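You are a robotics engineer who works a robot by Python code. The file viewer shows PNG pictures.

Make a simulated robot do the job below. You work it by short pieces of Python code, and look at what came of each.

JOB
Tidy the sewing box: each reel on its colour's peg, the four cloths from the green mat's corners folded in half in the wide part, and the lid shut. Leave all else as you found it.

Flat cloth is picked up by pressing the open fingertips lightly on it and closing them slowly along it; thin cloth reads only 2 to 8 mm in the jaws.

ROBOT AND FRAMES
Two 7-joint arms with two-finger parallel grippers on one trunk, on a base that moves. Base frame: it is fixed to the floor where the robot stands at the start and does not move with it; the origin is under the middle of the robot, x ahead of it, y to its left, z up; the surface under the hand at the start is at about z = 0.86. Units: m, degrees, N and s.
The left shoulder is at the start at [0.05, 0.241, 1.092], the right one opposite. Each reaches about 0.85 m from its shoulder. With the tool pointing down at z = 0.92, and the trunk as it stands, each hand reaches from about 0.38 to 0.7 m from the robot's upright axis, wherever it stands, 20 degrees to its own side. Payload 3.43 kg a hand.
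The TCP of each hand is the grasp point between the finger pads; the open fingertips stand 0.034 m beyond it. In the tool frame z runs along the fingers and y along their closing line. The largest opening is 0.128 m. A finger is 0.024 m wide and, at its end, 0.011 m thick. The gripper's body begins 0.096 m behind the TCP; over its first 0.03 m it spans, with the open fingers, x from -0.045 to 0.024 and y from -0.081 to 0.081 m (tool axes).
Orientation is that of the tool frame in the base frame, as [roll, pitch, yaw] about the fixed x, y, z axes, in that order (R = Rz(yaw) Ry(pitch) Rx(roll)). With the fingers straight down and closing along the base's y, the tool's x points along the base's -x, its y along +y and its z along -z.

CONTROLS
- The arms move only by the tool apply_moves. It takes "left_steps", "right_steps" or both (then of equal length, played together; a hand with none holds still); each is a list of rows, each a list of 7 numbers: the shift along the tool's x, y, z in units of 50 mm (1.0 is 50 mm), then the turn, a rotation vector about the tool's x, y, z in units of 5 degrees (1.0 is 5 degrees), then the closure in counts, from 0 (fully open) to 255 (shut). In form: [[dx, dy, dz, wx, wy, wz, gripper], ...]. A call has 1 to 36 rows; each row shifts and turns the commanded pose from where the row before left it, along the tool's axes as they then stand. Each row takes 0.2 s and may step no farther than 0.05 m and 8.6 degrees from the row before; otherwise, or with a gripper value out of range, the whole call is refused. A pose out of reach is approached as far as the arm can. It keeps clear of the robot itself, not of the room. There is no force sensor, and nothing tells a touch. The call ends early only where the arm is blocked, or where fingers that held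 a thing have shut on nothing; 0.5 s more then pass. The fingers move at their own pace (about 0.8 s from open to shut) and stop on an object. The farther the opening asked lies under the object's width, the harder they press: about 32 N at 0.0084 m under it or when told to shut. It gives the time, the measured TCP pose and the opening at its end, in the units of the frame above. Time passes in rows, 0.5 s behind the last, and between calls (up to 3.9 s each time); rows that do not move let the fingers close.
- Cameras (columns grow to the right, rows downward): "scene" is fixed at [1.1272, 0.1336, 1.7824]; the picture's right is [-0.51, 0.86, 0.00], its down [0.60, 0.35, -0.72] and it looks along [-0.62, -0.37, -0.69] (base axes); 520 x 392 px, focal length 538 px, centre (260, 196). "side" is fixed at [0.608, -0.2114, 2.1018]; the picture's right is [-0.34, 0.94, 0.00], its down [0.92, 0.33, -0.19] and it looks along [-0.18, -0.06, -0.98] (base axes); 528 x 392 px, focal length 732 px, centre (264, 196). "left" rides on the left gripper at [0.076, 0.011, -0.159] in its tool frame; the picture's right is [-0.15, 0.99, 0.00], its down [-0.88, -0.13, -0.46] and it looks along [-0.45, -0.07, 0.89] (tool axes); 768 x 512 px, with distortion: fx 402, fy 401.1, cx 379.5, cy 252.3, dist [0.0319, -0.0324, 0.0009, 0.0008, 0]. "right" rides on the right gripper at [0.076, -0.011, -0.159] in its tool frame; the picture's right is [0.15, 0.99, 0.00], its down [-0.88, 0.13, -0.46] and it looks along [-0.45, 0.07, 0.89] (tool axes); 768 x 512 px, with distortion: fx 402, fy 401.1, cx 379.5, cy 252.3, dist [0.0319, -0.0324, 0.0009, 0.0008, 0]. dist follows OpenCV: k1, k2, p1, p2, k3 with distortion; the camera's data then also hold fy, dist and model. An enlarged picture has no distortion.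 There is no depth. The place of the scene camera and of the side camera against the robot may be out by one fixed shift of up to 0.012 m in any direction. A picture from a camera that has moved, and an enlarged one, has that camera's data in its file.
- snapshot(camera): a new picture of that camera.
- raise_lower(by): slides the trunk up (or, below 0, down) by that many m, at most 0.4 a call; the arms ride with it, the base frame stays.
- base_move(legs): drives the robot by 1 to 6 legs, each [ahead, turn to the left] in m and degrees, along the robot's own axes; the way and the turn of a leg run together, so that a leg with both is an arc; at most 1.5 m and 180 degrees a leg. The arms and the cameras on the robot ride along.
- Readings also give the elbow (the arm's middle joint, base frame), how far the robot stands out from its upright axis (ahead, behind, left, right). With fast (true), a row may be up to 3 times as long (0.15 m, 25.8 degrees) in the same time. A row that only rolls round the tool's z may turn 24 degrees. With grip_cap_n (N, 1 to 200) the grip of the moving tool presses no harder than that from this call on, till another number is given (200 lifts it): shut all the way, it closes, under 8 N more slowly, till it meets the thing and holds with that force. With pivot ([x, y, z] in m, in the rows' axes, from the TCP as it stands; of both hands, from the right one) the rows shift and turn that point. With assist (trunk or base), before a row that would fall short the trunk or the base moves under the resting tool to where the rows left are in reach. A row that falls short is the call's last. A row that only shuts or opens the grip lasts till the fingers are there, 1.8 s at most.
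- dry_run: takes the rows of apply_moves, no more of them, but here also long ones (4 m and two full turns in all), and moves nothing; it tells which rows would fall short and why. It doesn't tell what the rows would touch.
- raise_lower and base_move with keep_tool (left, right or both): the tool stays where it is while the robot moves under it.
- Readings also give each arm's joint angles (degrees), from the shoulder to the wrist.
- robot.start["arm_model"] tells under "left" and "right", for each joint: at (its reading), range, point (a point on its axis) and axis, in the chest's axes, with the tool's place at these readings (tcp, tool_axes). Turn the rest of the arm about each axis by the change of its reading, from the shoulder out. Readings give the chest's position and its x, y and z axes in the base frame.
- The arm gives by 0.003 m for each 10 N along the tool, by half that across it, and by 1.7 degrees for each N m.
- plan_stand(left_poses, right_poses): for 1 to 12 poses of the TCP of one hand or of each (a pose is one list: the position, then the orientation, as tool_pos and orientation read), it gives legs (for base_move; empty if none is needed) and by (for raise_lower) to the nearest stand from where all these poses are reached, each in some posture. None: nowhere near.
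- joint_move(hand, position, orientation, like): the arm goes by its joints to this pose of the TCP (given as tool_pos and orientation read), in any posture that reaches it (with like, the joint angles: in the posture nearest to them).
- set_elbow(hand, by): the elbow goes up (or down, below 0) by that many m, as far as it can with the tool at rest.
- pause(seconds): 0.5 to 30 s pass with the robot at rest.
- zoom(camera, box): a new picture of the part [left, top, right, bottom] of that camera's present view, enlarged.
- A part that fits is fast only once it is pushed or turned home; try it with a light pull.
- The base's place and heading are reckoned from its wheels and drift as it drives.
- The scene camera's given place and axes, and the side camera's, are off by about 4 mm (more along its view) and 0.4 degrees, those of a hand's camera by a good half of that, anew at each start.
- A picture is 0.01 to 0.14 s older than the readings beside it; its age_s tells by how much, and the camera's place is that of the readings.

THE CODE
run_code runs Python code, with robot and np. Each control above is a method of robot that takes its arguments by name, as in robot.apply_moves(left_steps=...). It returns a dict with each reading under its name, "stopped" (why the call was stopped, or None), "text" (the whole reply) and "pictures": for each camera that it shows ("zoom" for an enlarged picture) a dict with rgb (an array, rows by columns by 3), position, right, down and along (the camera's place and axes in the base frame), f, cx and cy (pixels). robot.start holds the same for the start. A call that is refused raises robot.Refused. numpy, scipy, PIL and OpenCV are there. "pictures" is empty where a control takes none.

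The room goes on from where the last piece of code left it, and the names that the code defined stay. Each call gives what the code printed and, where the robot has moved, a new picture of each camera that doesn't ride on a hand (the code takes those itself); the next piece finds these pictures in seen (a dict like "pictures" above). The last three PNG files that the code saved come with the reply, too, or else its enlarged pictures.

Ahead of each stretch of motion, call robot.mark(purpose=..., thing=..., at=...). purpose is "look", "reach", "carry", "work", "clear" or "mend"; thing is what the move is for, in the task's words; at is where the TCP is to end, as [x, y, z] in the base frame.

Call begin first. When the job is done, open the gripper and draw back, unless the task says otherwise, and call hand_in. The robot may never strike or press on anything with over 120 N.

Request:
begin()

```text
The code runs in /workdir/runs/start0.
time_s: 0.0
left_tool_pos: [0.3026, -0.0324, 1.0282]
left_orientation: [-179.9, -0.1, -179.9]
left_gripper_width: 0.1281
left_joint angles: [113.7, 7.8, -79.8, 103.2, -63.7, 96.7, -80.8]
left_elbow: [0.332, 0.264, 1.22]
right_tool_pos: [0.2706, -0.4097, 1.0593]
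right_orientation: [179.8, -0.1, -180.0]
right_gripper_width: 0.1281
right_joint angles: [29.1, 117.0, -2.8, 118.8, -54.7, 101.6, -155.2]
right_elbow: [-0.001, -0.518, 1.224]
trunk travel left (down, up): [-0.263, 0.138]
robot x, y, heading: [-0.0016, 0.001, -0.3]
stands out: [0.4, 0.28, 0.32, 0.59]
chest position: [0.0, -0.0, 1.0917]
chest axes: [[1.0, 0.0, 0.0], [0.0, 1.0, 0.0], [0.0, 0.0, 1.0]]
at 0 s; pictures: scene, side
```

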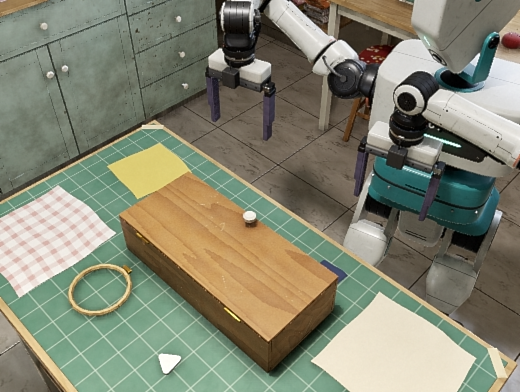

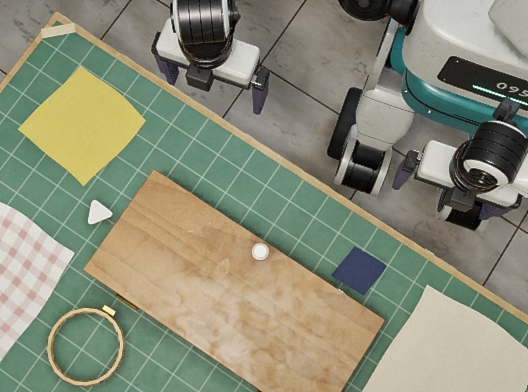

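```python
from PIL import Image
import numpy as np, json
print(robot.start.keys())
for k,v in robot.start.items():
    if k not in('pictures','text'): print(k,v)
def save(p,name,s=1):
    im=Image.fromarray(p['rgb'])
    if s!=1: im=im.resize((int(im.width*s),int(im.height*s)),Image.LANCZOS)
    im.save(name)
L=robot.snapshot(camera='left'); R=robot.snapshot(camera='right')
print(L['text'])
print({k:v for k,v in L['pictures']['left'].items() if k!='rgb'})
save(L['pictures']['left'],'l.png'); save(R['pictures']['right'],'r.png')
save(robot.start['pictures']['scene'],'s.png',2)
```

```text
dict_keys(['stopped', 'text', 'time_s', 'left_tool_pos', 'left_orientation', 'left_gripper_width', 'left_joint angles', 'left_elbow', 'right_tool_pos', 'right_orientation', 'right_gripper_width', 'right_joint angles', 'right_elbow', 'trunk travel left (down, up)', 'robot x, y, heading', 'stands out', 'chest position', 'chest axes', 'pictures', 'arm_model'])
stopped None
time_s 0.0
left_tool_pos [0.3026, -0.0324, 1.0282]
left_orientation [-179.9, -0.1, -179.9]
left_gripper_width 0.1281
left_joint angles [113.7, 7.8, -79.8, 103.2, -63.7, 96.7, -80.8]
left_elbow [0.332, 0.264, 1.22]
right_tool_pos [0.2706, -0.4097, 1.0593]
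right_orientation [179.8, -0.1, -180.0]
right_gripper_width 0.1281
right_joint angles [29.1, 117.0, -2.8, 118.8, -54.7, 101.6, -155.2]
right_elbow [-0.001, -0.518, 1.224]
trunk travel left (down, up) [-0.263, 0.138]
robot x, y, heading [-0.0016, 0.001, -0.3]
stands out [0.4, 0.28, 0.32, 0.59]
chest position [0.0, -0.0, 1.0917]
chest axes [[1.0, 0.0, 0.0], [0.0, 1.0, 0.0], [0.0, 0.0, 1.0]]
arm_model {'left': {'at': [113.75, 7.84, -79.81, 103.18, -63.72, 96.73, -80.84], 'range': [[-66.0, 170.0], [-23.0, 147.0], [-147.0, 147.0], [2.0, 144.0], [-164.0, 164.0], [-115.0, 115.0], [-172.0, 172.0]], 'point': [[0.05, 0.1768, 0.0], [0.05, 0.2412, 0.0], [0.1343, 0.2538, 0.0371], [0.3321, 0.264, 0.128], [0.335, 0.168, 0.1482], [0.3031, -0.032, 0.1726], [0.303, -0.0321, 0.1176]], 'axis': [[0.0, -1.0, 0.0], [-0.4027, 0.0, 0.9153], [-0.9068, -0.1365, -0.3989], [0.4184, -0.1753, -0.8912], [0.1564, 0.9804, -0.1195], [0.9875, -0.1578, -0.0021], [0.0024, 0.0019, 1.0]], 'slides': [False, False, False, False, False, False, False], 'tcp': [0.3025, -0.0324, -0.0634], 'tool_axes': [[-1.0, -0.0014, 0.0024], [-0.0014, 1.0, -0.0019], [-0.0024, -0.0019, -1.0]]}, 'right': {'at': [29.12, 116.98, -2.77, 118.82, -54.65, 101.64, -155.23], 'range': [[-66.0, 170.0], [-23.0, 147.0], [-147.0, 147.0], [2.0, 144.0], [-164.0, 164.0], [-115.0, 115.0], [-172.0, 172.0]], 'point': [[0.05, -0.1767, 0.0], [0.05, -0.2411, 0.0], [0.0295, -0.324, 0.0369], [-0.0006, -0.5178, 0.1319], [0.0896, -0.4943, 0.1625], [0.271, -0.4106, 0.2036], [0.2709, -0.4104, 0.1486]], 'axis': [[0.0, -1.0, 0.0], [-0.8736, 0.0, -0.4866], [-0.2208, -0.8911, 0.3964], [-0.3909, 0.4532, 0.8011], [0.8893, 0.4104, 0.2017], [-0.4197, 0.9076, 0.0039], [-0.0016, 0.0035, -1.0]], 'slides': [False, False, False, False, False, False, False], 'tcp': [0.2706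, -0.4097, -0.0324], 'tool_axes': [[-1.0, -0.0007, 0.0016], [-0.0007, 1.0, 0.0035], [-0.0016, 0.0035, -1.0]]}}
taken
{'position': array([ 0.2267, -0.0205,  1.1865]), 'right': array([ 0.1455,  0.9893, -0.0025]), 'down': array([ 0.8818, -0.1285,  0.4537]), 'along': array([ 0.4486, -0.0682, -0.8911]), 'f': 402.0, 'cx': 379.5, 'cy': 252.3, 'fy': 401.1, 'dist': array([ 0.0319, -0.0324,  0.0009,  0.0008,  0.    ]), 'model': 'radial', 'age_s': 0.028}
at 0 s; pictures: l.png, r.png, s.png
```

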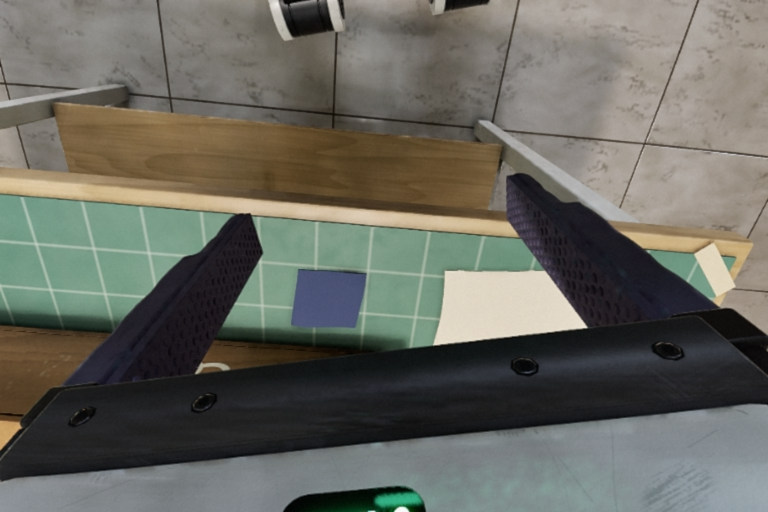

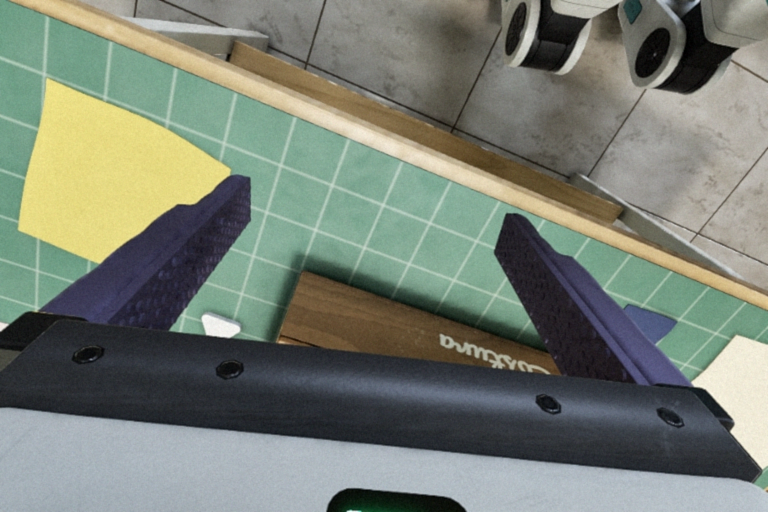

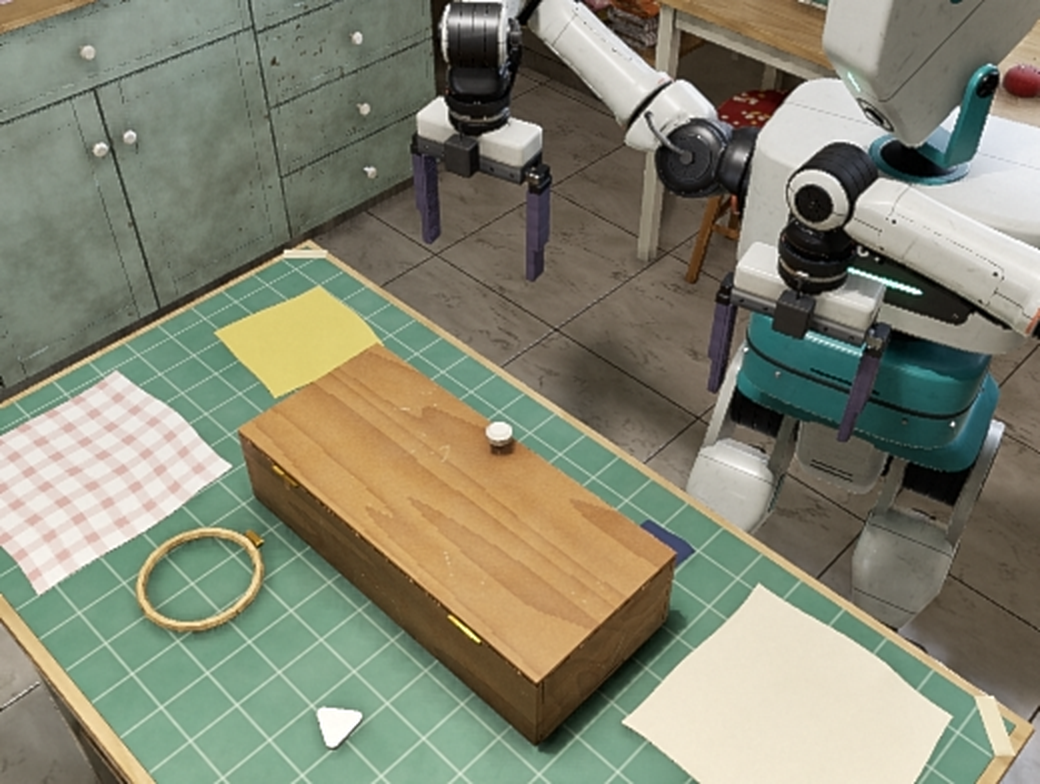

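```python
import cv2
from scipy.spatial.transform import Rotation as Rot
def ray(p,u,v):
    if 'dist' in p and p.get('dist') is not None and np.any(p['dist']):
        K=np.array([[p['f'],0,p['cx']],[0,p.get('fy',p['f']),p['cy']],[0,0,1.]])
        x,y=cv2.undistortPoints(np.array([[[u,v]]],float),K,np.array(p['dist'],float))[0,0]
    else:
        x=(u-p['cx'])/p['f']; y=(v-p['cy'])/p.get('fy',p['f'])
    d=np.array(p['along'])+x*np.array(p['right'])+y*np.array(p['down'])
    return np.array(p['position'],float),d/np.linalg.norm(d)
def onz(p,u,v,z):
    o,d=ray(p,u,v); return o+d*(z-o[2])/d[2]
def proj(p,P):
    P=np.asarray(P,float); q=P-np.array(p['position'])
    z=q@np.array(p['along']); x=q@np.array(p['right'])/z; y=q@np.array(p['down'])/z
    if 'dist' in p and p.get('dist') is not None and np.any(p['dist']):
        k1,k2,p1,p2,k3=p['dist']; r2=x*x+y*y; r2c=np.minimum(r2,2.0); f=1+k1*r2c+k2*r2c*r2c
        x,y=x*f+2*p1*x*y+p2*(r2+2*x*x), y*f+p1*(r2+2*y*y)+2*p2*x*y
    return np.stack([p['cx']+p['f']*x,p['cy']+p.get('fy',p['f'])*y],-1)
def tri(*obs):
    A=np.zeros((3,3));b=np.zeros(3);rs=[]
    for p,u,v in obs:
        o,d=ray(p,u,v);M=np.eye(3)-np.outer(d,d);A+=M;b+=M@o;rs.append((o,M))
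    X=np.linalg.solve(A,b);return X,[round(float(np.linalg.norm(M@(X-o))),4) for o,M in rs]
def zoom(cam,box): 
    r=robot.zoom(camera=cam,box=list(box)); return r['pictures']['zoom']
S0=robot.start['pictures']['scene'];D0=robot.start['pictures']['side']
print({k:v for k,v in S0.items() if k!='rgb'});print({k:v for k,v in D0.items() if k!='rgb'})
z=zoom('scene',[100,150,360,390]); print(z['rgb'].shape,{k:v for k,v in z.items() if k!='rgb'}); Z1=z
z=zoom('side',[70,150,400,392]); print(z['rgb'].shape);Z2=z
save(Z1,'a.png');save(Z2,'b.png')
```

```text
{'position': array([1.1272, 0.1336, 1.7824]), 'right': array([-0.5084,  0.8611,  0.    ]), 'down': array([ 0.5979,  0.353 , -0.7197]), 'along': array([-0.6197, -0.3659, -0.6943]), 'f': 538.5, 'cx': 260.0, 'cy': 196.0, 'age_s': 0.036}
{'position': array([ 0.608 , -0.2114,  2.1018]), 'right': array([-0.3353,  0.9421,  0.    ]), 'down': array([ 0.9243,  0.329 , -0.1936]), 'along': array([-0.1824, -0.0649, -0.9811]), 'f': 731.5, 'cx': 264.0, 'cy': 196.0, 'age_s': 0.045}
(392, 520, 3) {'position': array([1.1272, 0.1336, 1.7824]), 'right': array([-0.5084,  0.8611,  0.    ]), 'down': array([ 0.5979,  0.353 , -0.7197]), 'along': array([-0.6197, -0.3659, -0.6943]), 'f': 879.6, 'cx': 309.0, 'cy': 75.1, 'age_s': 0.036}
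(392, 528, 3)
at 0 s; pictures: a.png, b.png
```

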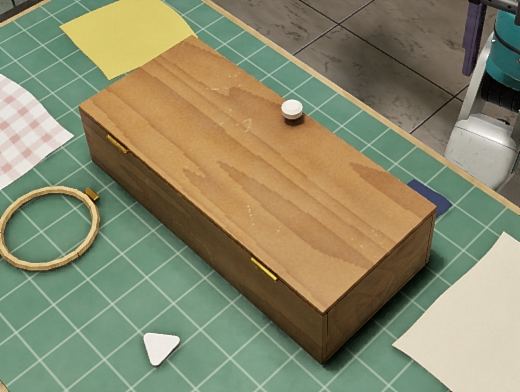

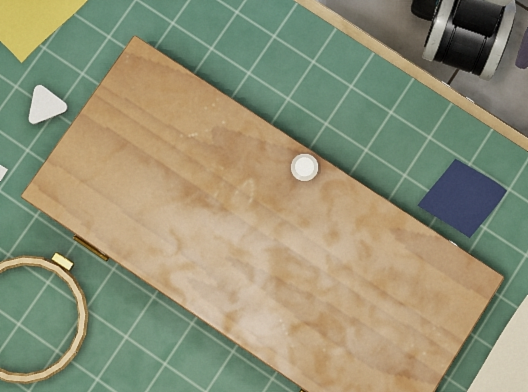

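```python
def grid(imgs,name,cols=2,s=1):
    ims=[Image.fromarray(p['rgb'] if isinstance(p,dict) else p) for p in imgs]
    w=max(i.width for i in ims);h=max(i.height for i in ims)
    rows=(len(ims)+cols-1)//cols
    G=Image.new('RGB',(w*cols,h*rows))
    for k,i in enumerate(ims): G.paste(i,((k%cols)*w,(k//cols)*h))
    if s!=1:G=G.resize((int(G.width*s),int(G.height*s)),Image.LANCZOS)
    G.save(name)
Za=zoom('scene',[205,185,295,252]);Zb=zoom('side',[215,218,305,285])
Zc=zoom('scene',[205,295,305,380]);Zd=zoom('scene',[105,195,195,262])
grid([Za,Zb,Zc,Zd],'a.png',s=1)
# triangulate
print('knob',tri((Z1,292,106),(Z2,304.5,167)))
print('lid NR',tri((Z1,192,36),(Z2,135,36)))
print('lid FR',tri((Z1,78,106),(Z2,22,194)))
print('lid NL',tri((Z1,437,207),(Z2,504,277)))
print('yellow',tri((Z1,110,79),(Z2,22,62)))
print('gingham',tri((S0,116,233),(D0,74,251)))
print('cream',tri((S0,379,292),(D0,428,285)))
print('yel2',tri((S0,108,166),(D0,18,130)),tri((S0,160,143),(D0,81,66)))
print('tape',tri((S0,152,127),(D0,58,31)))
```

```text
knob (array([ 0.48795847, -0.26382224,  1.0038618 ]), [0.0037, 0.0037])
lid NR (array([ 0.41906252, -0.46744887,  0.97470628]), [0.0047, 0.0047])
lid FR (array([ 0.60153422, -0.51384865,  0.97312933]), [0.0049, 0.0049])
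lid NL (array([ 0.51988361, -0.05173366,  0.97847567]), [0.0033, 0.0033])
yellow (array([ 0.46842885, -0.59441064,  0.86989297]), [0.0039, 0.0039])
gingham (array([ 0.57850541, -0.56883416,  0.86408733]), [0.0041, 0.0041])
cream (array([0.43256584, 0.01262806, 0.8724371 ]), [0.0044, 0.0044])
yel2 (array([ 0.41436956, -0.74053692,  0.86924042]), [0.0035, 0.0035]) (array([ 0.26870265, -0.6832553 ,  0.86880508]), [0.0051, 0.0051])
tape (array([ 0.22079259, -0.74886399,  0.8670049 ]), [0.0057, 0.0057])
at 0 s; pictures: a.png
```

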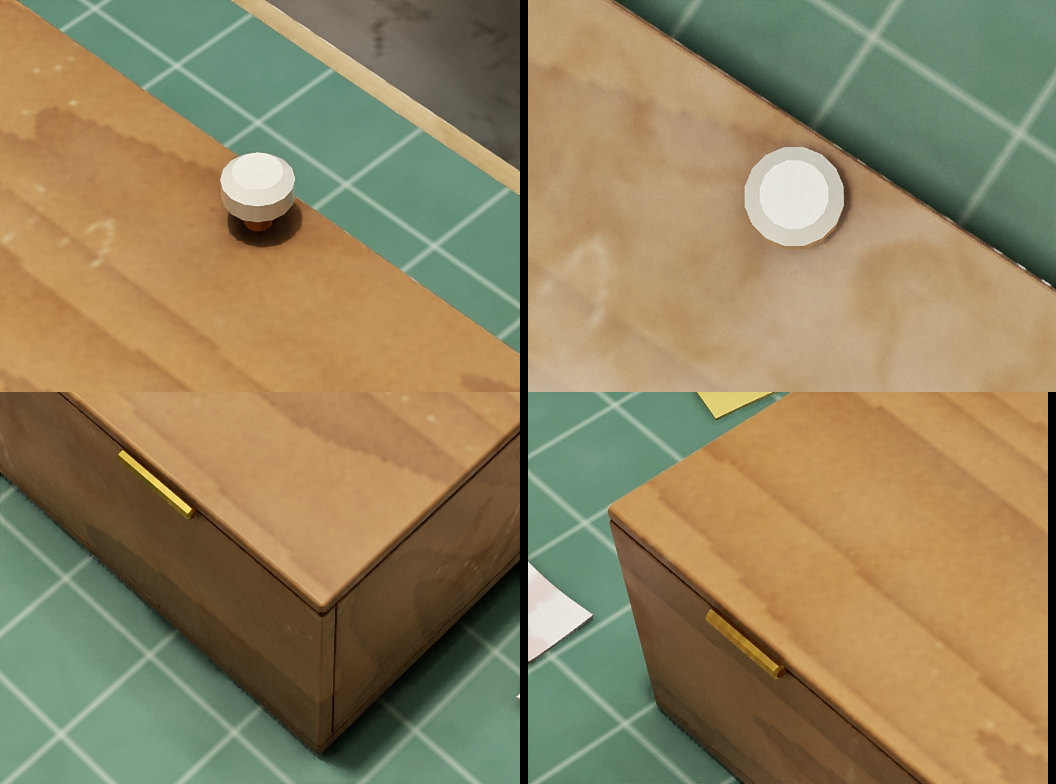

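```python
L0=L['pictures']['left'];R0=R['pictures']['right']
def rect(p,z,x0=0.1,x1=1.1,y0=-0.9,y1=0.45,res=0.0015,gridl=True):
    # rows: x descending (far at the top), cols: y descending (left at the left)
    xs=np.arange(x1,x0,-res);ys=np.arange(y1,y0,-res)
    X,Y=np.meshgrid(xs,ys,indexing='ij');P=np.stack([X,Y,np.full_like(X,z)],-1)
    uv=proj(p,P).astype(np.float32)
    dep=(P-np.array(p['position']))@np.array(p['along']);uv[dep<0.02]=-1
    im=cv2.remap(p['rgb'],uv[...,0],uv[...,1],cv2.INTER_CUBIC).copy()
    if gridl:
        st=gridl if isinstance(gridl,float) else 0.1
        for x in np.arange(np.ceil(x0/st)*st,x1,st):
            r=int(round((x1-x)/res));cv2.line(im,(0,r),(8,r),(255,0,0),1);cv2.putText(im,'%.2f'%x,(10,r+4),0,0.4,(255,0,0),1)
            for y in np.arange(np.ceil(y0/st)*st,y1,st):
                c=int(round((y1-y)/res));cv2.drawMarker(im,(c,r),(255,0,0),cv2.MARKER_CROSS,5,1)
        for y in np.arange(np.ceil(y0/st)*st,y1,st):
            c=int(round((y1-y)/res));cv2.putText(im,'%.2f'%y,(c-15,12),0,0.4,(255,0,0),1)
    return im
grid([rect(S0,0.86),rect(D0,0.86)],'a.png',cols=1)
grid([rect(L0,0.86,x1=0.7),rect(R0,0.86,x1=0.7)],'b.png',cols=1)
```

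```text
at 0 s; pictures: a.png, b.png
```

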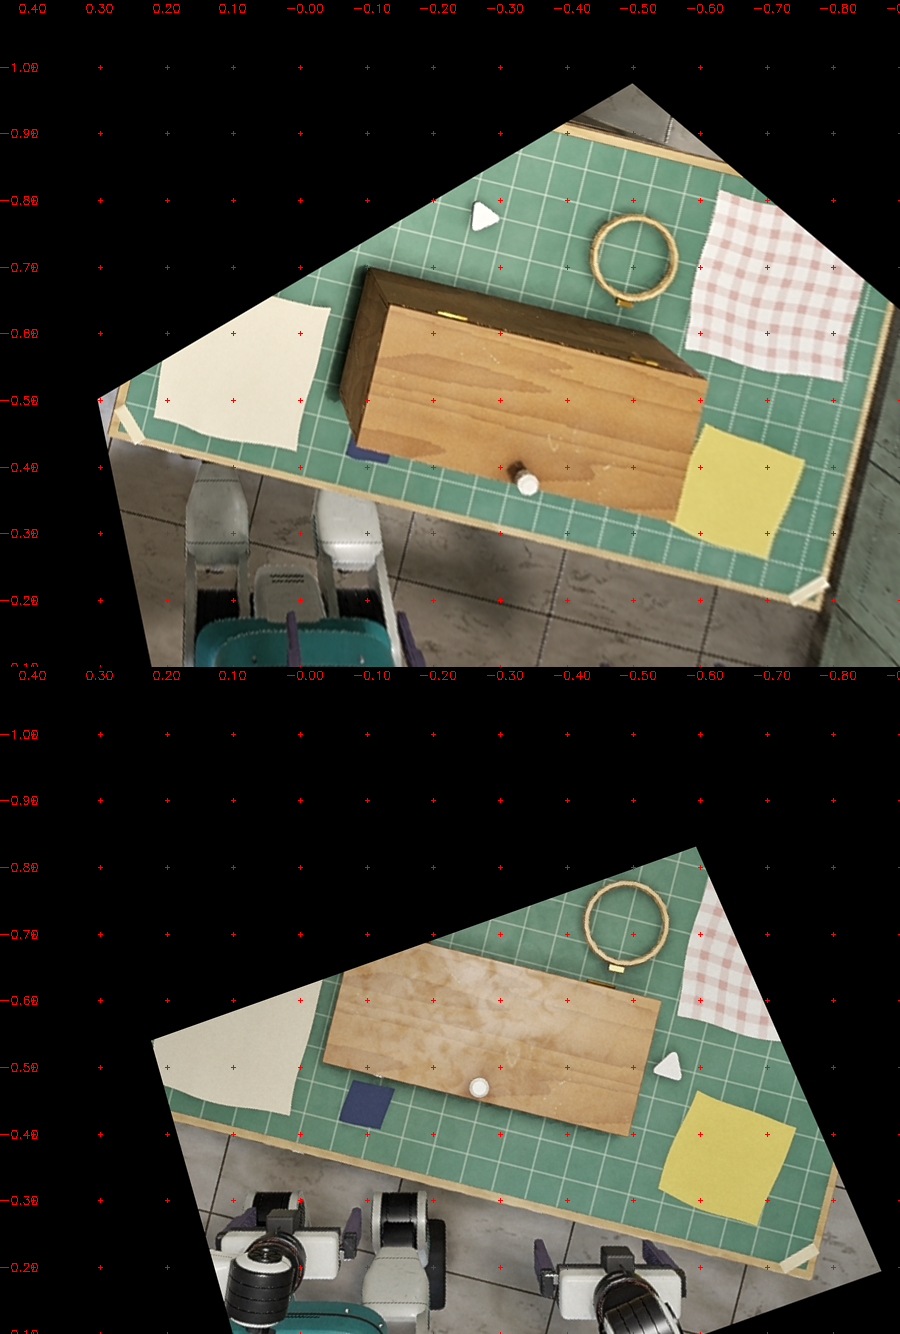

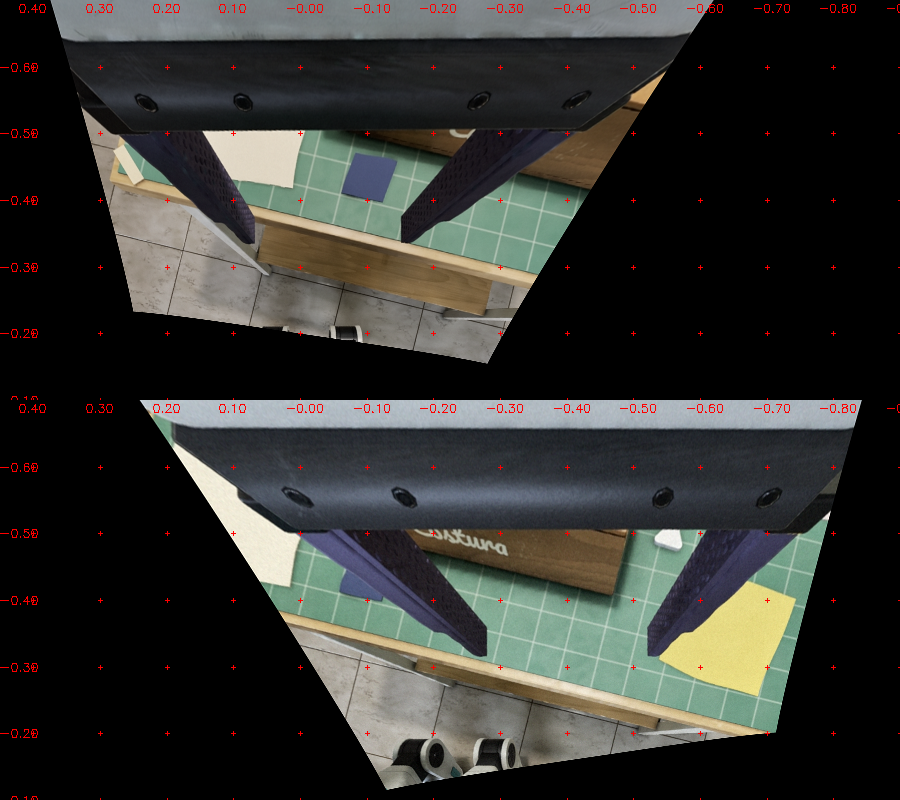

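```python
from scipy import ndimage as ndi
from scipy.optimize import least_squares
def ridge_pts(p,sig=1.2,n=1500):
    im=p['rgb'].astype(float)
    g=im[...,0]*0.6+im[...,1]*0.2+im[...,2]*0.2
    med=np.stack([ndi.median_filter(p['rgb'][...,c],size=13) for c in range(3)],-1).astype(float)
    green=(med[...,1]>med[...,0]*1.18)&(med[...,1]>med[...,2]*1.05)&(med[...,1]>70)&(med[...,2]>med[...,0]*0.95)
    green=ndi.binary_erosion(green,iterations=5)
    gx=ndi.gaussian_filter(g,sig,order=(0,1));gy=ndi.gaussian_filter(g,sig,order=(1,0))
    gxx=ndi.gaussian_filter(g,sig,order=(0,2));gyy=ndi.gaussian_filter(g,sig,order=(2,0));gxy=ndi.gaussian_filter(g,sig,order=(1,1))
    tr=(gxx+gyy)/2;df=np.sqrt(((gxx-gyy)/2)**2+gxy**2);l1=tr-df;l2=tr+df
    th=0.5*np.arctan2(2*gxy,gxx-gyy)+np.pi/2;nx,ny=np.cos(th),np.sin(th)
    t=-(gx*nx+gy*ny)/np.minimum(l1,-1e-6)
    ok=green&(l1*sig*sig<-4.5)&(np.abs(t)<0.55)&(np.abs(l2)<0.3*np.abs(l1))
    v,u=np.nonzero(ok);pts=np.stack([u+t[ok]*nx[ok],v+t[ok]*ny[ok]],-1)
    if len(pts)>n: pts=pts[np.random.RandomState(0).choice(len(pts),n,replace=False)]
    return pts
def camxy(p,pts):
    if p.get('dist') is not None and np.any(p['dist']):
        K=np.array([[p['f'],0,p['cx']],[0,p.get('fy',p['f']),p['cy']],[0,0,1.]])
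        return cv2.undistortPoints(pts.reshape(-1,1,2).astype(float),K,np.array(p['dist'],float)).reshape(-1,2)
    return (pts-[p['cx'],p['cy']])/[p['f'],p.get('fy',p['f'])]
def camR(p): 
    M=np.stack([p['right'],p['down'],p['along']],1);U,_,Vt=np.linalg.svd(M);return U@Vt
def corr(p,c):
    q=dict(p);M=camR(p);q['position']=np.array(p['position'])+M@c[:3]
    M2=M@Rot.from_rotvec(c[3:]).as_matrix();q['right'],q['down'],q['along']=M2.T;return q
def backp(p,xy,z):
    d=np.c_[xy,np.ones(len(xy))]@camR(p).T;o=np.array(p['position']);return o+d*((z-o[2])/d[:,2])[:,None]
views=[('scene',zoom('scene',b)) for b in ([0,110,260,306],[0,200,260,392],[260,200,520,392])]+[('side',zoom('side',b)) for b in ([0,0,264,196],[0,196,264,392],[220,150,528,392])]+[('left',L0),('right',R0)]
VX=[(c,p,camxy(p,ridge_pts(p,1.4))) for c,p in views]
for c,p,xy in VX:
    P=backp(p,xy,0.86)
    best=[]
    for a in np.arange(-16,-11,0.1):
        r=np.radians(a);U=P[:,0]*np.cos(r)+P[:,1]*np.sin(r);V=-P[:,0]*np.sin(r)+P[:,1]*np.cos(r)
        for pit in np.arange(0.046,0.054,0.0002):
            eu=np.exp(2j*np.pi*U/pit).mean();ev=np.exp(2j*np.pi*V/pit).mean()
            best.append((abs(eu)+abs(ev),a,pit))
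    print(c,len(xy),np.round(max(best),4))
a=np.radians(-13.5)
def uv(P): P=np.asarray(P);return np.array([P[0]*np.cos(a)+P[1]*np.sin(a),-P[0]*np.sin(a)+P[1]*np.cos(a),P[2]]).round(3)
print('legs',uv(onz(L0,125,92,0)),uv(onz(L0,483,128,0)),uv(onz(R0,265,42,0)),uv(onz(R0,575,180,0)))
for o in [((L0,55,102),(R0,237,41)),((L0,503,146),(R0,622,207))]:
    X,e=tri(*o);print('shelf',uv(X),e)
print('wheel',onz(D0,366,194,0.08),onz(L0,312,36,0.08),onz(R0,545,74,0.08),onz(R0,680,93,0.08))
```

```text
scene 1500 [  0.8317 -13.7      0.0506]
scene 1500 [  0.8455 -13.5      0.0504]
scene 999 [  0.8874 -13.8      0.0504]
side 1500 [  0.8584 -14.2      0.0502]
side 1500 [  0.8257 -14.1      0.0502]
side 1500 [  0.8459 -13.9      0.0504]
left 1050 [  0.7684 -13.8      0.0498]
right 1500 [  0.8093 -14.2      0.0502]
legs [ 0.398 -0.656  0.   ] [0.404 0.342 0.   ] [ 0.39  -0.647  0.   ] [0.403 0.342 0.   ]
shelf [ 0.385 -0.629  0.304] [0.0006, 0.0006]
shelf [0.392 0.316 0.295] [0.0013, 0.0013]
wheel [ 0.13030567 -0.07621115  0.08      ] [ 0.17903599 -0.18118064  0.08      ] [0.19514754 0.01521048 0.08      ] [0.1868933  0.38265315 0.08      ]
at 0 s; pictures: 013_zoom.png, 014_zoom.png, 015_zoom.png
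```

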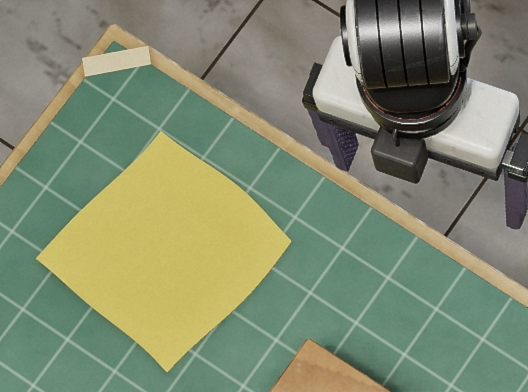

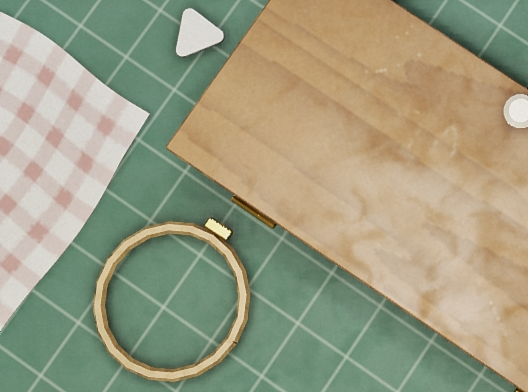

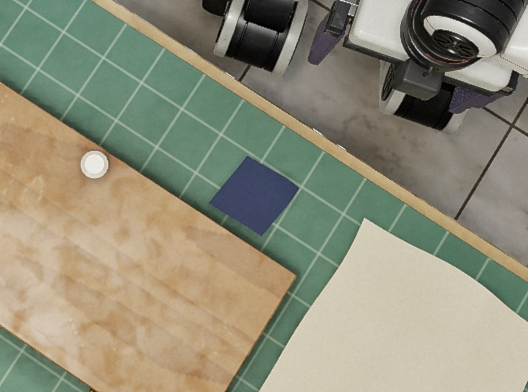

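```python
names=['scene','side','left','right']
def res_all(x,full=False):
    z0,yaw,u0,v0=x[:4];cs=dict(zip(names,x[4:28].reshape(4,6)));sh=x[28:31]
    out=[]
    for c,p,xy in VX:
        q=corr(p,cs[c])
        if c in('scene','side'): q['position']=q['position']+sh
        P=backp(q,xy,z0);U=P[:,0]*np.cos(yaw)+P[:,1]*np.sin(yaw)-u0;V=-P[:,0]*np.sin(yaw)+P[:,1]*np.cos(yaw)-v0
        du=(U+0.025)%0.05-0.025;dv=(V+0.025)%0.05-0.025
        r=np.where(abs(du)<abs(dv),du,dv);out.append(r)
    if full:return out
    r=np.concatenate(out)/0.0007;r=np.sign(r)*np.sqrt(np.log1p(r*r))*0.5
    pri=[(z0-0.86)/0.005]
    for c in names:
        s=(0.003,0.003,0.005,0.005,0.005,0.005) if c in('scene','side') else (0.0015,0.0015,0.002,0.003,0.003,0.003)
        pri+=list(cs[c]/s)
    pri+=list(sh/0.006)
    return np.r_[r,pri]
# init per-camera phases
yaw=np.radians(-14.0)
for c,p,xy in VX:
    P=backp(p,xy,0.862);U=P[:,0]*np.cos(yaw)+P[:,1]*np.sin(yaw);V=-P[:,0]*np.sin(yaw)+P[:,1]*np.cos(yaw)
    print(c,np.angle(np.exp(2j*np.pi*U/.05).mean())/2/np.pi*.05,np.angle(np.exp(2j*np.pi*V/.05).mean())/2/np.pi*.05)
```

```text
scene 0.024205097269589294 -0.011793206560639466
scene 0.024246146717083784 -0.008798137145108199
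scene 0.021283397190037218 -0.008082268358573069
side 0.01933103392855344 -0.00282729217986145
side 0.02112825381247046 -0.0017601217909727716
side 0.02120839667751899 -0.001077992028701742
left 0.011153639736501264 -0.00638798203479618
right 0.01076505400803042 -0.007105162463420957
at 0 s; pictures: none, as the robot has not moved
```

```python
x0=np.zeros(31);x0[:4]=[0.862,np.radians(-14),0.011,-0.0065];x0[28:31]=[-0.008,0,0]
x0[4:7]=camR(S0).T@np.array([0,0.005,0]);x0[10:13]=camR(D0).T@np.array([0,-0.003,0])
sol=least_squares(res_all,x0,x_scale=0.002,max_nfev=80);X=sol.x
print(X[:4],np.degrees(X[1]));print(X[4:28].reshape(4,6).round(4),X[28:].round(4))
print([round(float(np.median(abs(r))),5) for r in res_all(X,True)])
CS=dict(zip(names,X[4:28].reshape(4,6)));SH=X[28:31];ZT=X[0];YAW=X[1]
def fix(p,c):
    q=corr(p,CS[c])
    if c in('scene','side'): q['position']=q['position']+SH
    return q
EU=np.array([np.cos(YAW),np.sin(YAW),0]);EV=np.array([-np.sin(YAW),np.cos(YAW),0]);EZ=np.array([0,0,1.])
RT=np.stack([EU,EV,EZ],1)
def T(P): return np.asarray(P)@RT      # base -> table axes
def B(P): return np.asarray(P)@RT.T    # table axes -> base
def t3(*o):
    P,e=tri(*o);return T(P).round(4),e
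s0,d0,z1,z2,l0,r0=fix(S0,'scene'),fix(D0,'side'),fix(Z1,'scene'),fix(Z2,'side'),fix(L0,'left'),fix(R0,'right')
za,zb,zc,zd=fix(Za,'scene'),fix(Zb,'side'),fix(Zc,'scene'),fix(Zd,'scene')
print('knob top',t3((za,258,171),(zb,794-528,194)))
print('lid NR',t3((z1,192,36),(z2,135,36)))
print('lid FR',t3((zd,609-528,511-392),(z2,22,194)))
print('lid NL',t3((z1,437,207),(z2,504,277)))
print('yellow',t3((z1,110,79),(z2,22,62)))
print('cream',t3((s0,379,292),(d0,428,285),(l0,445,271)))
print('yel2',t3((s0,108,166),(d0,18,130),(r0,19,231)),t3((s0,160,143),(d0,81,66),(r0,47,79)))
print('hinge R',t3((zd,745-528,645-392),(z2,91,248)))
print('box bottom FL',T(onz(zc,322,755-392,ZT)),'NR bottom',T(onz(r0,302,272,ZT)))
for p,n in((s0,'s'),(d0,'d')):
  for h in('left','right'):
    c=np.array(robot.start[h+'_tool_pos']);print(n,h,proj(p,c+[0,0.0695,-0.034]),proj(p,c+[0,-0.0695,-0.034]))
```

```text
[ 0.86019101 -0.24227086  0.01344519 -0.00767785] -13.88109771285682
[[ 0.0027 -0.0007  0.0028 -0.0003  0.0057  0.0001]
 [-0.0027  0.0007  0.0013  0.0033  0.0027 -0.0034]
 [-0.0002 -0.0006 -0.0003 -0.0101  0.0029  0.0031]
 [ 0.0002  0.001   0.0002 -0.003  -0.0033 -0.0009]] [-0.0037 -0.0028 -0.0033]
[0.00038, 0.00046, 0.00059, 0.00052, 0.00055, 0.00054, 0.00044, 0.00042]
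knob top (array([ 0.528 , -0.1416,  0.9994]), [0.0002, 0.0002])
lid NR (array([ 0.51  , -0.3559,  0.9684]), [0.0002, 0.0002])
lid FR (array([ 0.6984, -0.3565,  0.9667]), [0.0004, 0.0004])
lid NL (array([0.5079, 0.0723, 0.9713]), [0.0, 0.0])
yellow (array([ 0.5882, -0.4668,  0.8639]), [0.0007, 0.0007])
cream (array([0.4062, 0.1138, 0.8631]), [0.0007, 0.0013, 0.0007])
yel2 (array([ 0.5706, -0.6221,  0.8633]), [0.0018, 0.0015, 0.0009]) (array([ 0.4154, -0.6016,  0.8629]), [0.0008, 0.0002, 0.001])
hinge R (array([ 0.703 , -0.2708,  0.9654]), [0.0002, 0.0002])
box bottom FL [0.69642661 0.07371381 0.86019101] NR bottom [ 0.51334176 -0.35611279  0.86019101]
s left [422.42991389 216.47615143] [358.44760053 192.3375712 ]
s right [268.14358787 137.20400404] [217.01386319 118.74526493]
d left [484.18083917 210.19939557] [397.81272134 180.23013625]
d right [259.71941128 105.22376169] [175.06031613  76.05908806]
at 0 s; pictures: none, as the robot has not moved
```

```python
AM=robot.start['arm_model']
def fk(h,q,full=False):
    m=AM[h];Rm=np.eye(3);t=np.zeros(3);pts=[];axs=[]
    for i in range(7):
        ax=np.array(m['axis'][i]);ax=ax/np.linalg.norm(ax);p=np.array(m['point'][i])
        pts.append(Rm@p+t);axs.append(Rm@ax)
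        Ri=Rot.from_rotvec(ax*np.radians(q[i]-m['at'][i])).as_matrix()
        t=t+Rm@(p-Ri@p);Rm=Rm@Ri
    P=Rm@np.array(m['tcp'])+t;Rt=Rm@np.array(m['tool_axes']).T
    return (P,Rt,np.array(pts),np.array(axs)) if full else (P,Rt)
for h in AM:
    P,Rt,pts,axs=fk(h,AM[h]['at'],True)
    print(h,np.linalg.norm(pts[3]-pts[1]),np.linalg.norm(pts[5]-pts[3]),np.linalg.norm(P-pts[5]))
    for e in (2,10,20):
        q=list(AM[h]['at']);q[3]=e;pts=fk(h,q,True)[2];print(e,np.linalg.norm(pts[5]-pts[1]))
A=zoom('scene',[300,60,520,330]);Bz=zoom('side',[300,0,528,240])
grid([A,Bz],'a.png',s=1.3)
a_,b_=fix(A,'scene'),fix(Bz,'side')
```

```text
left 0.3106191397837551 0.300742680708941 0.23600110169234378
2 0.6106540409854051
10 0.6112181386015154
20 0.6077378942531718
right 0.3106780648838924 0.30066474685270306 0.236002055075798
2 0.610636632200664
10 0.6111983839685298
20 0.6077153746772535
at 0 s; pictures: a.png
```

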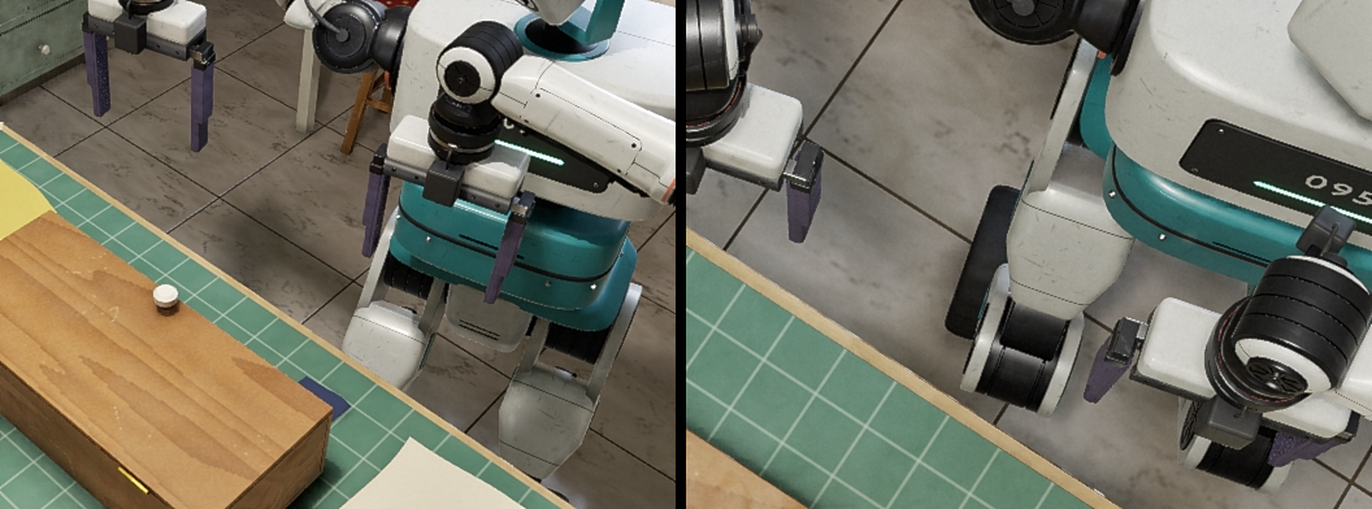

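```python
print(tri((r0,550,35),(b_,257,283),(l0,308,10)))
print(tri((r0,672,55),(b_,1232/1.3-528,452/1.3)))
print('waist dot',tri((a_,429/1.3,238/1.3),(b_,1162/1.3-528,237/1.3)))
print('table edge',T(onz(d0,300,166,ZT)),T(onz(l0,400,208,ZT)),T(onz(r0,400,145,ZT)))
print('corners',T(onz(s0,153,120,ZT)),T(onz(l0,753,241,ZT)),'far',T(onz(s0,0,308,ZT)),T(onz(s0,67,391,ZT)))
A=zoom('scene',[0,0,260,200]);save(A,'a.png',1.5)
print('cabinet foot',T(onz(s0,0,197,0)),T(onz(s0,175,103,0)),T(onz(s0,215,82,0)), 'leg',T(onz(s0,324,130,0)),T(onz(s0,346,141,0)))
```

```text
(array([ 0.15161554, -0.12718363,  0.41069918]), [0.0144, 0.0034, 0.0114])
(array([0.13852496, 0.14197799, 0.34007275]), [0.0098, 0.0098])
waist dot (array([ 0.14166854, -0.07725976,  0.89480318]), [0.0011, 0.0011])
table edge [ 0.35189865 -0.17656548  0.86019101] [0.34903026 0.06436019 0.86019101] [ 0.35633549 -0.31456758  0.86019101]
corners [ 0.36168558 -0.70161502  0.86019101] [0.35061065 0.3836952  0.86019101] far [ 0.97120356 -0.41094182  0.86019101] [ 0.97107568 -0.16026843  0.86019101]
cabinet foot [ 0.59676058 -1.75603991  0.        ] [-0.48029407 -1.77315865  0.        ] [-0.79359287 -1.77415847  0.        ] leg [-0.8845654  -0.99428301  0.        ] [-0.89167808 -0.84931486  0.        ]
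at 0 s; pictures: a.png
```

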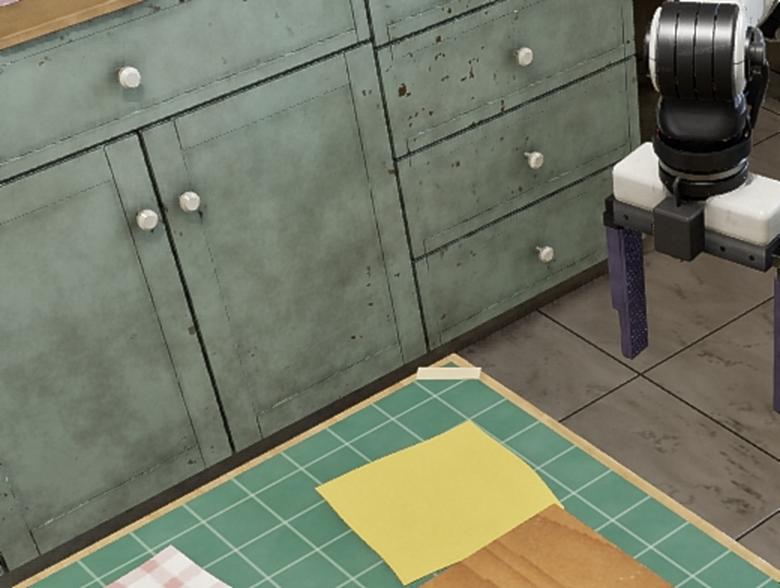

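```python
from scipy.spatial.transform import Slerp
def Rz(a): return Rot.from_euler('z',a).as_matrix()
G={'R':RT.T.copy(),'t':np.zeros(3)}   # reported base frame -> table frame
def toT(P): return G['R']@np.asarray(P,float)+G['t']
def toB(P): return G['R'].T@(np.asarray(P,float)-G['t'])
def tp(p,c):
    q=fix(p,c);Rg,t=(RT.T,np.zeros(3)) if c in('scene','side') else (G['R'],G['t'])
    q['position']=Rg@q['position']+t
    for k in('right','down','along'): q[k]=Rg@q[k]
    q['cam']=c;q['raw']=p;return q
ST={'last':robot.start}
def upd(r):
    if 'left_tool_pos' in r: ST['last']=r
    return r
def pose(h):
    r=ST['last'];return toT(r[h+'_tool_pos']),G['R']@Rot.from_euler('xyz',r[h+'_orientation'],degrees=True).as_matrix()
def snap(c): return tp(robot.snapshot(camera=c)['pictures'][c],c)
def zm(c,box): return tp(zoom(c,[int(round(b)) for b in box]),c)
def zat(c,P,w):
    p={'scene':sT,'side':dT}[c];u,v=proj(p,P);W,H=(520,392) if c=='scene' else (528,392)
    hw=w/2*p['f']/np.linalg.norm(np.array(P)-p['position']);hh=hw*H/W
    u=np.clip(u,hw,W-hw);v=np.clip(v,hh,H-hh);return zm(c,[max(0,u-hw),max(0,v-hh),min(W,u+hw),min(H,v+hh)])
sT,dT=tp(S0,'scene'),tp(D0,'side')
RD=np.diag([-1.,1,-1])
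def ori(yaw=0,fwd=0,left=0):
    return Rot.from_rotvec(np.radians([left,-fwd,0])).as_matrix()@Rz(np.radians(yaw))@RD
def ang(A,Bm): return np.degrees(np.linalg.norm(Rot.from_matrix(A.T@Bm).as_rotvec()))
def slerp(A,Bm,t): return A@Rot.from_rotvec(t*Rot.from_matrix(A.T@Bm).as_rotvec()).as_matrix()
def cnt(w): return float(np.clip(255*(1-w/0.128),0,255))
GR={'left':0.,'right':0.}
def rows_of(start,seq):
    p,Rm=start;rows=[]
    for q,Rq,g in seq:
        d=Rm.T@(np.asarray(q)-p)/0.05;w=np.degrees(Rot.from_matrix(Rm.T@Rq).as_rotvec())/5
        rows.append([*map(float,d),*map(float,w),float(g)]);p,Rm=np.asarray(q,float),Rq
    return rows
def dense(wps,blend=0.04,n=40):
    # wps: list of (p,R,g); corners rounded; returns dense list and its waypoint parameter
    def mix(a,b,t): return (a[0]*(1-t)+b[0]*t,slerp(a[1],b[1],t),a[2]*(1-t)+b[2]*t)
    wps=[(np.asarray(p,float),Rm,float(g)) for p,Rm,g in wps];K=len(wps)-1
    Ls=[max(np.linalg.norm(wps[i+1][0]-wps[i][0]),1e-6) for i in range(K)]
    def at(s):
        i=min(int(s),K-1);t=s-i
        for c in (i,i+1):
            if 0<c<K and blend>0:
                fa=min(0.5,blend/Ls[c-1]);fb=min(0.5,blend/Ls[c])
                if c-fa<=s<=c+fb:
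                    tt=0.5*(s-c+fa)/fa if s<c else 0.5+0.5*(s-c)/fb
                    A_=mix(wps[c],wps[c-1],fa);C_=mix(wps[c],wps[c+1],fb)
                    return mix(mix(A_,wps[c],tt),mix(wps[c],C_,tt),tt)
        return mix(wps[i],wps[i+1],t)
    return at,K
def plan(wl,step=0.04,rot=7.0,blend=0.04,ease=1.5,nmin=1):
    # wl: dict hand -> waypoints (same count), first waypoint = present pose
    fs={h:dense(w,blend) for h,w in wl.items()};K=list(fs.values())[0][1]
    ss=np.linspace(0,K,K*30+1);c=np.zeros(len(ss)-1)
    for h,(at,_) in fs.items():
        D=[at(s) for s in ss]
        c=np.maximum(c,[max(np.linalg.norm(b[0]-a[0])/step,ang(a[1],b[1])/rot,1e-5) for a,b in zip(D,D[1:])])
    C=np.r_[0,np.cumsum(c)];tot=C[-1];N=max(int(np.ceil(tot+ease)),nmin)
    tt=np.linspace(0,N,N*20+1);vv=np.minimum(1,np.minimum(tt,N-tt)/max(ease,1e-6));cum=np.r_[0,np.cumsum((vv[1:]+vv[:-1])/2)];cum*=tot/cum[-1]
    sk=np.interp(cum[20::20],C,ss)
    return {h:[at(min(s,K)) for s in sk] for h,(at,_) in fs.items()}
CMD={}
def cur(h):
    p,Rm=CMD.get(h) or pose(h);return (p,Rm,GR[h])
def show(r=None):
    r=ST['last']
    for h in('left','right'):
        p,Rm=pose(h);e=''
        if h in CMD: e='err %s %.1fdeg'%(((p-CMD[h][0])*1000).round(1),ang(Rm,CMD[h][1]))
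        print(h,p.round(4),'z',Rm[:,2].round(2),'y',Rm[:,1].round(2),'w',r[h+'_gripper_width'],r[h+'_joint angles'],e)
    print('t',r['time_s'],'stopped',r['stopped'],'base',r.get('robot x, y, heading'),'chest z',r.get('chest position',[0,0,0])[2])
def run(seqs,dry=False,quiet=False,**kw):
    rows={h:rows_of(cur(h)[:2],s) for h,s in seqs.items()};N=len(list(rows.values())[0])
    if dry:
        k=max(1,int(np.ceil(N/36)));idx=sorted(set(list(range(k-1,N,k))+[N-1]))
        r=robot.dry_run(**{h+'_steps':rows_of(cur(h)[:2],[s[i] for i in idx]) for h,s in seqs.items()});print(N,'rows;',r['text']);return r
    k=int(np.ceil(N/36));m=int(np.ceil(N/k))
    for i in range(0,N,m):
        r=upd(robot.apply_moves(**{h+'_steps':v[i:i+m] for h,v in rows.items()},**kw))
        j=min(i+m,N)-1
        for h,s in seqs.items(): CMD[h]=(np.asarray(s[j][0],float),s[j][1]);GR[h]=s[j][2]
        if r['stopped']:
            print(r['text']);show();CMD.clear();return r
    if not quiet: show()
    return r
def go(dry=False,step=0.04,rot=7.0,blend=0.04,ease=1.5,nmin=1,kw={},quiet=False,**hw):
    wl={h:[cur(h)]+[(w[0],w[1],w[2] if len(w)>2 else GR[h]) for w in ws] for h,ws in hw.items()}
    return run(plan(wl,step,rot,blend,ease,nmin),dry,quiet,**kw)
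def mark(purpose,thing,P): robot.mark(purpose=purpose,thing=thing,at=[round(float(x),4) for x in toB(P)])
def bpose(p,Rm): return [*map(float,toB(p)),*map(float,Rot.from_matrix(G['R'].T@Rm).as_euler('xyz',degrees=True))]
HINGE=np.array([0.701,-0.1416,0.965]);KN=np.array([0.528,-0.1416,0.989])-HINGE
def knob(th): return HINGE+Rot.from_euler('y',th,degrees=True).apply(KN)
def lidpose(th,al):
    Rm=ori(0,al);return knob(th)-0.022*Rm[:,2],Rm
print(knob(0),knob(100))
print(robot.plan_stand(right_poses=[bpose(*lidpose(t,12)) for t in (0,45,90,105)])['text'])
```

```text
[ 0.528  -0.1416  0.989 ] [ 0.75467652 -0.1416      1.13120419]
legs: [[0.0, -45.0], [0.1061, 0.0], [0.0, 60.0]]
by: 0.1
at 0 s; pictures: scene, side
```

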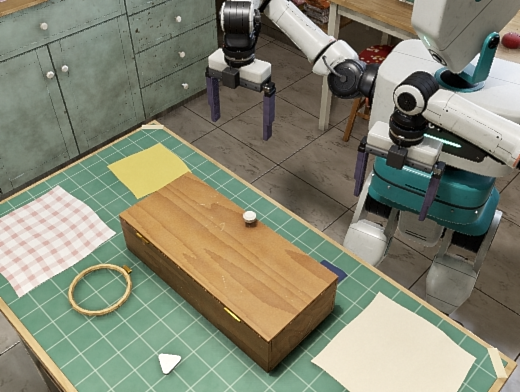

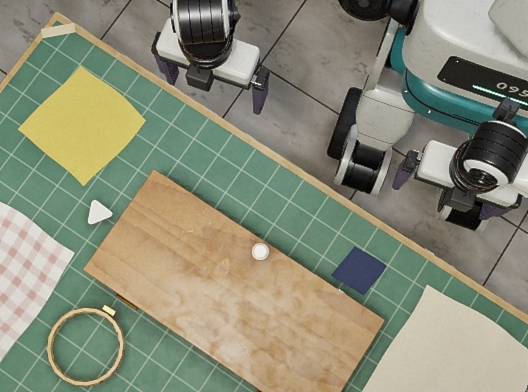

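```python
mark('reach','lid knob',toT(np.array(robot.start['right_tool_pos'])+[0.12,0,0]))
r=upd(robot.base_move(legs=[[0.12,0]]));print(r['text']);show()
p0,R0_=lidpose(0,15)
seq=[(p0+[0,0,0.06],R0_,cnt(0.06)),(p0,R0_,cnt(0.06))]+[(*lidpose(t,15-5*t/110),255) for t in range(10,121,10)]
run({'right':seq},dry=True)
Lp,Rp=snap('left'),snap('right');grid([Lp,Rp],'a.png')
```

```text
time_s: 5.2
left_tool_pos: [0.4103, -0.0332, 1.0282]
left_orientation: [-179.9, -0.1, -179.9]
left_gripper_width: 0.1281
left_joint angles: [113.7, 7.8, -79.8, 103.2, -63.7, 96.7, -80.8]
left_elbow: [0.44, 0.263, 1.22]
right_tool_pos: [0.3788, -0.4105, 1.0593]
right_orientation: [179.8, -0.1, -179.9]
right_gripper_width: 0.1281
right_joint angles: [29.1, 117.0, -2.8, 118.8, -54.7, 101.6, -155.2]
right_elbow: [0.108, -0.519, 1.224]
trunk travel left (down, up): [-0.263, 0.138]
robot x, y, heading: [0.1107, -0.0029, 0.1]
stands out: [0.4, 0.28, 0.32, 0.59]
chest position: [0.1078, -0.0011, 1.0917]
chest axes: [[1.0, 0.0011, 0.0], [-0.0011, 1.0, 0.0], [0.0, 0.0, 1.0]]
stopped in leg 1: the robot was blocked (the scanner: something stands in the base's way); the commanded pose is now the measured one
left [0.4063 0.0662 1.0282] z [-0. -0. -1.] y [-0.24  0.97 -0.  ] w 0.1281 [113.7, 7.8, -79.8, 103.2, -63.7, 96.7, -80.8] 
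right [ 0.4662 -0.3076  1.0593] z [-0.  0. -1.] y [-0.24  0.97  0.  ] w 0.1281 [29.1, 117.0, -2.8, 118.8, -54.7, 101.6, -155.2] 
t 5.2 stopped stopped in leg 1: the robot was blocked (the scanner: something stands in the base's way); the commanded pose is now the measured one base [0.1107, -0.0029, 0.1] chest z 1.0917
14 rows; right hand would fall short: row 12, 13, 14 (row 12: joint 2 at its end (1 is at the shoulder); short by 0.026 m and 0.0 degrees; the last pose is in reach with the trunk moved by 0.05 m; with assist the robot looks for a place from which the rows are in reach)
at 5 s; pictures: scene, side, a.png
```

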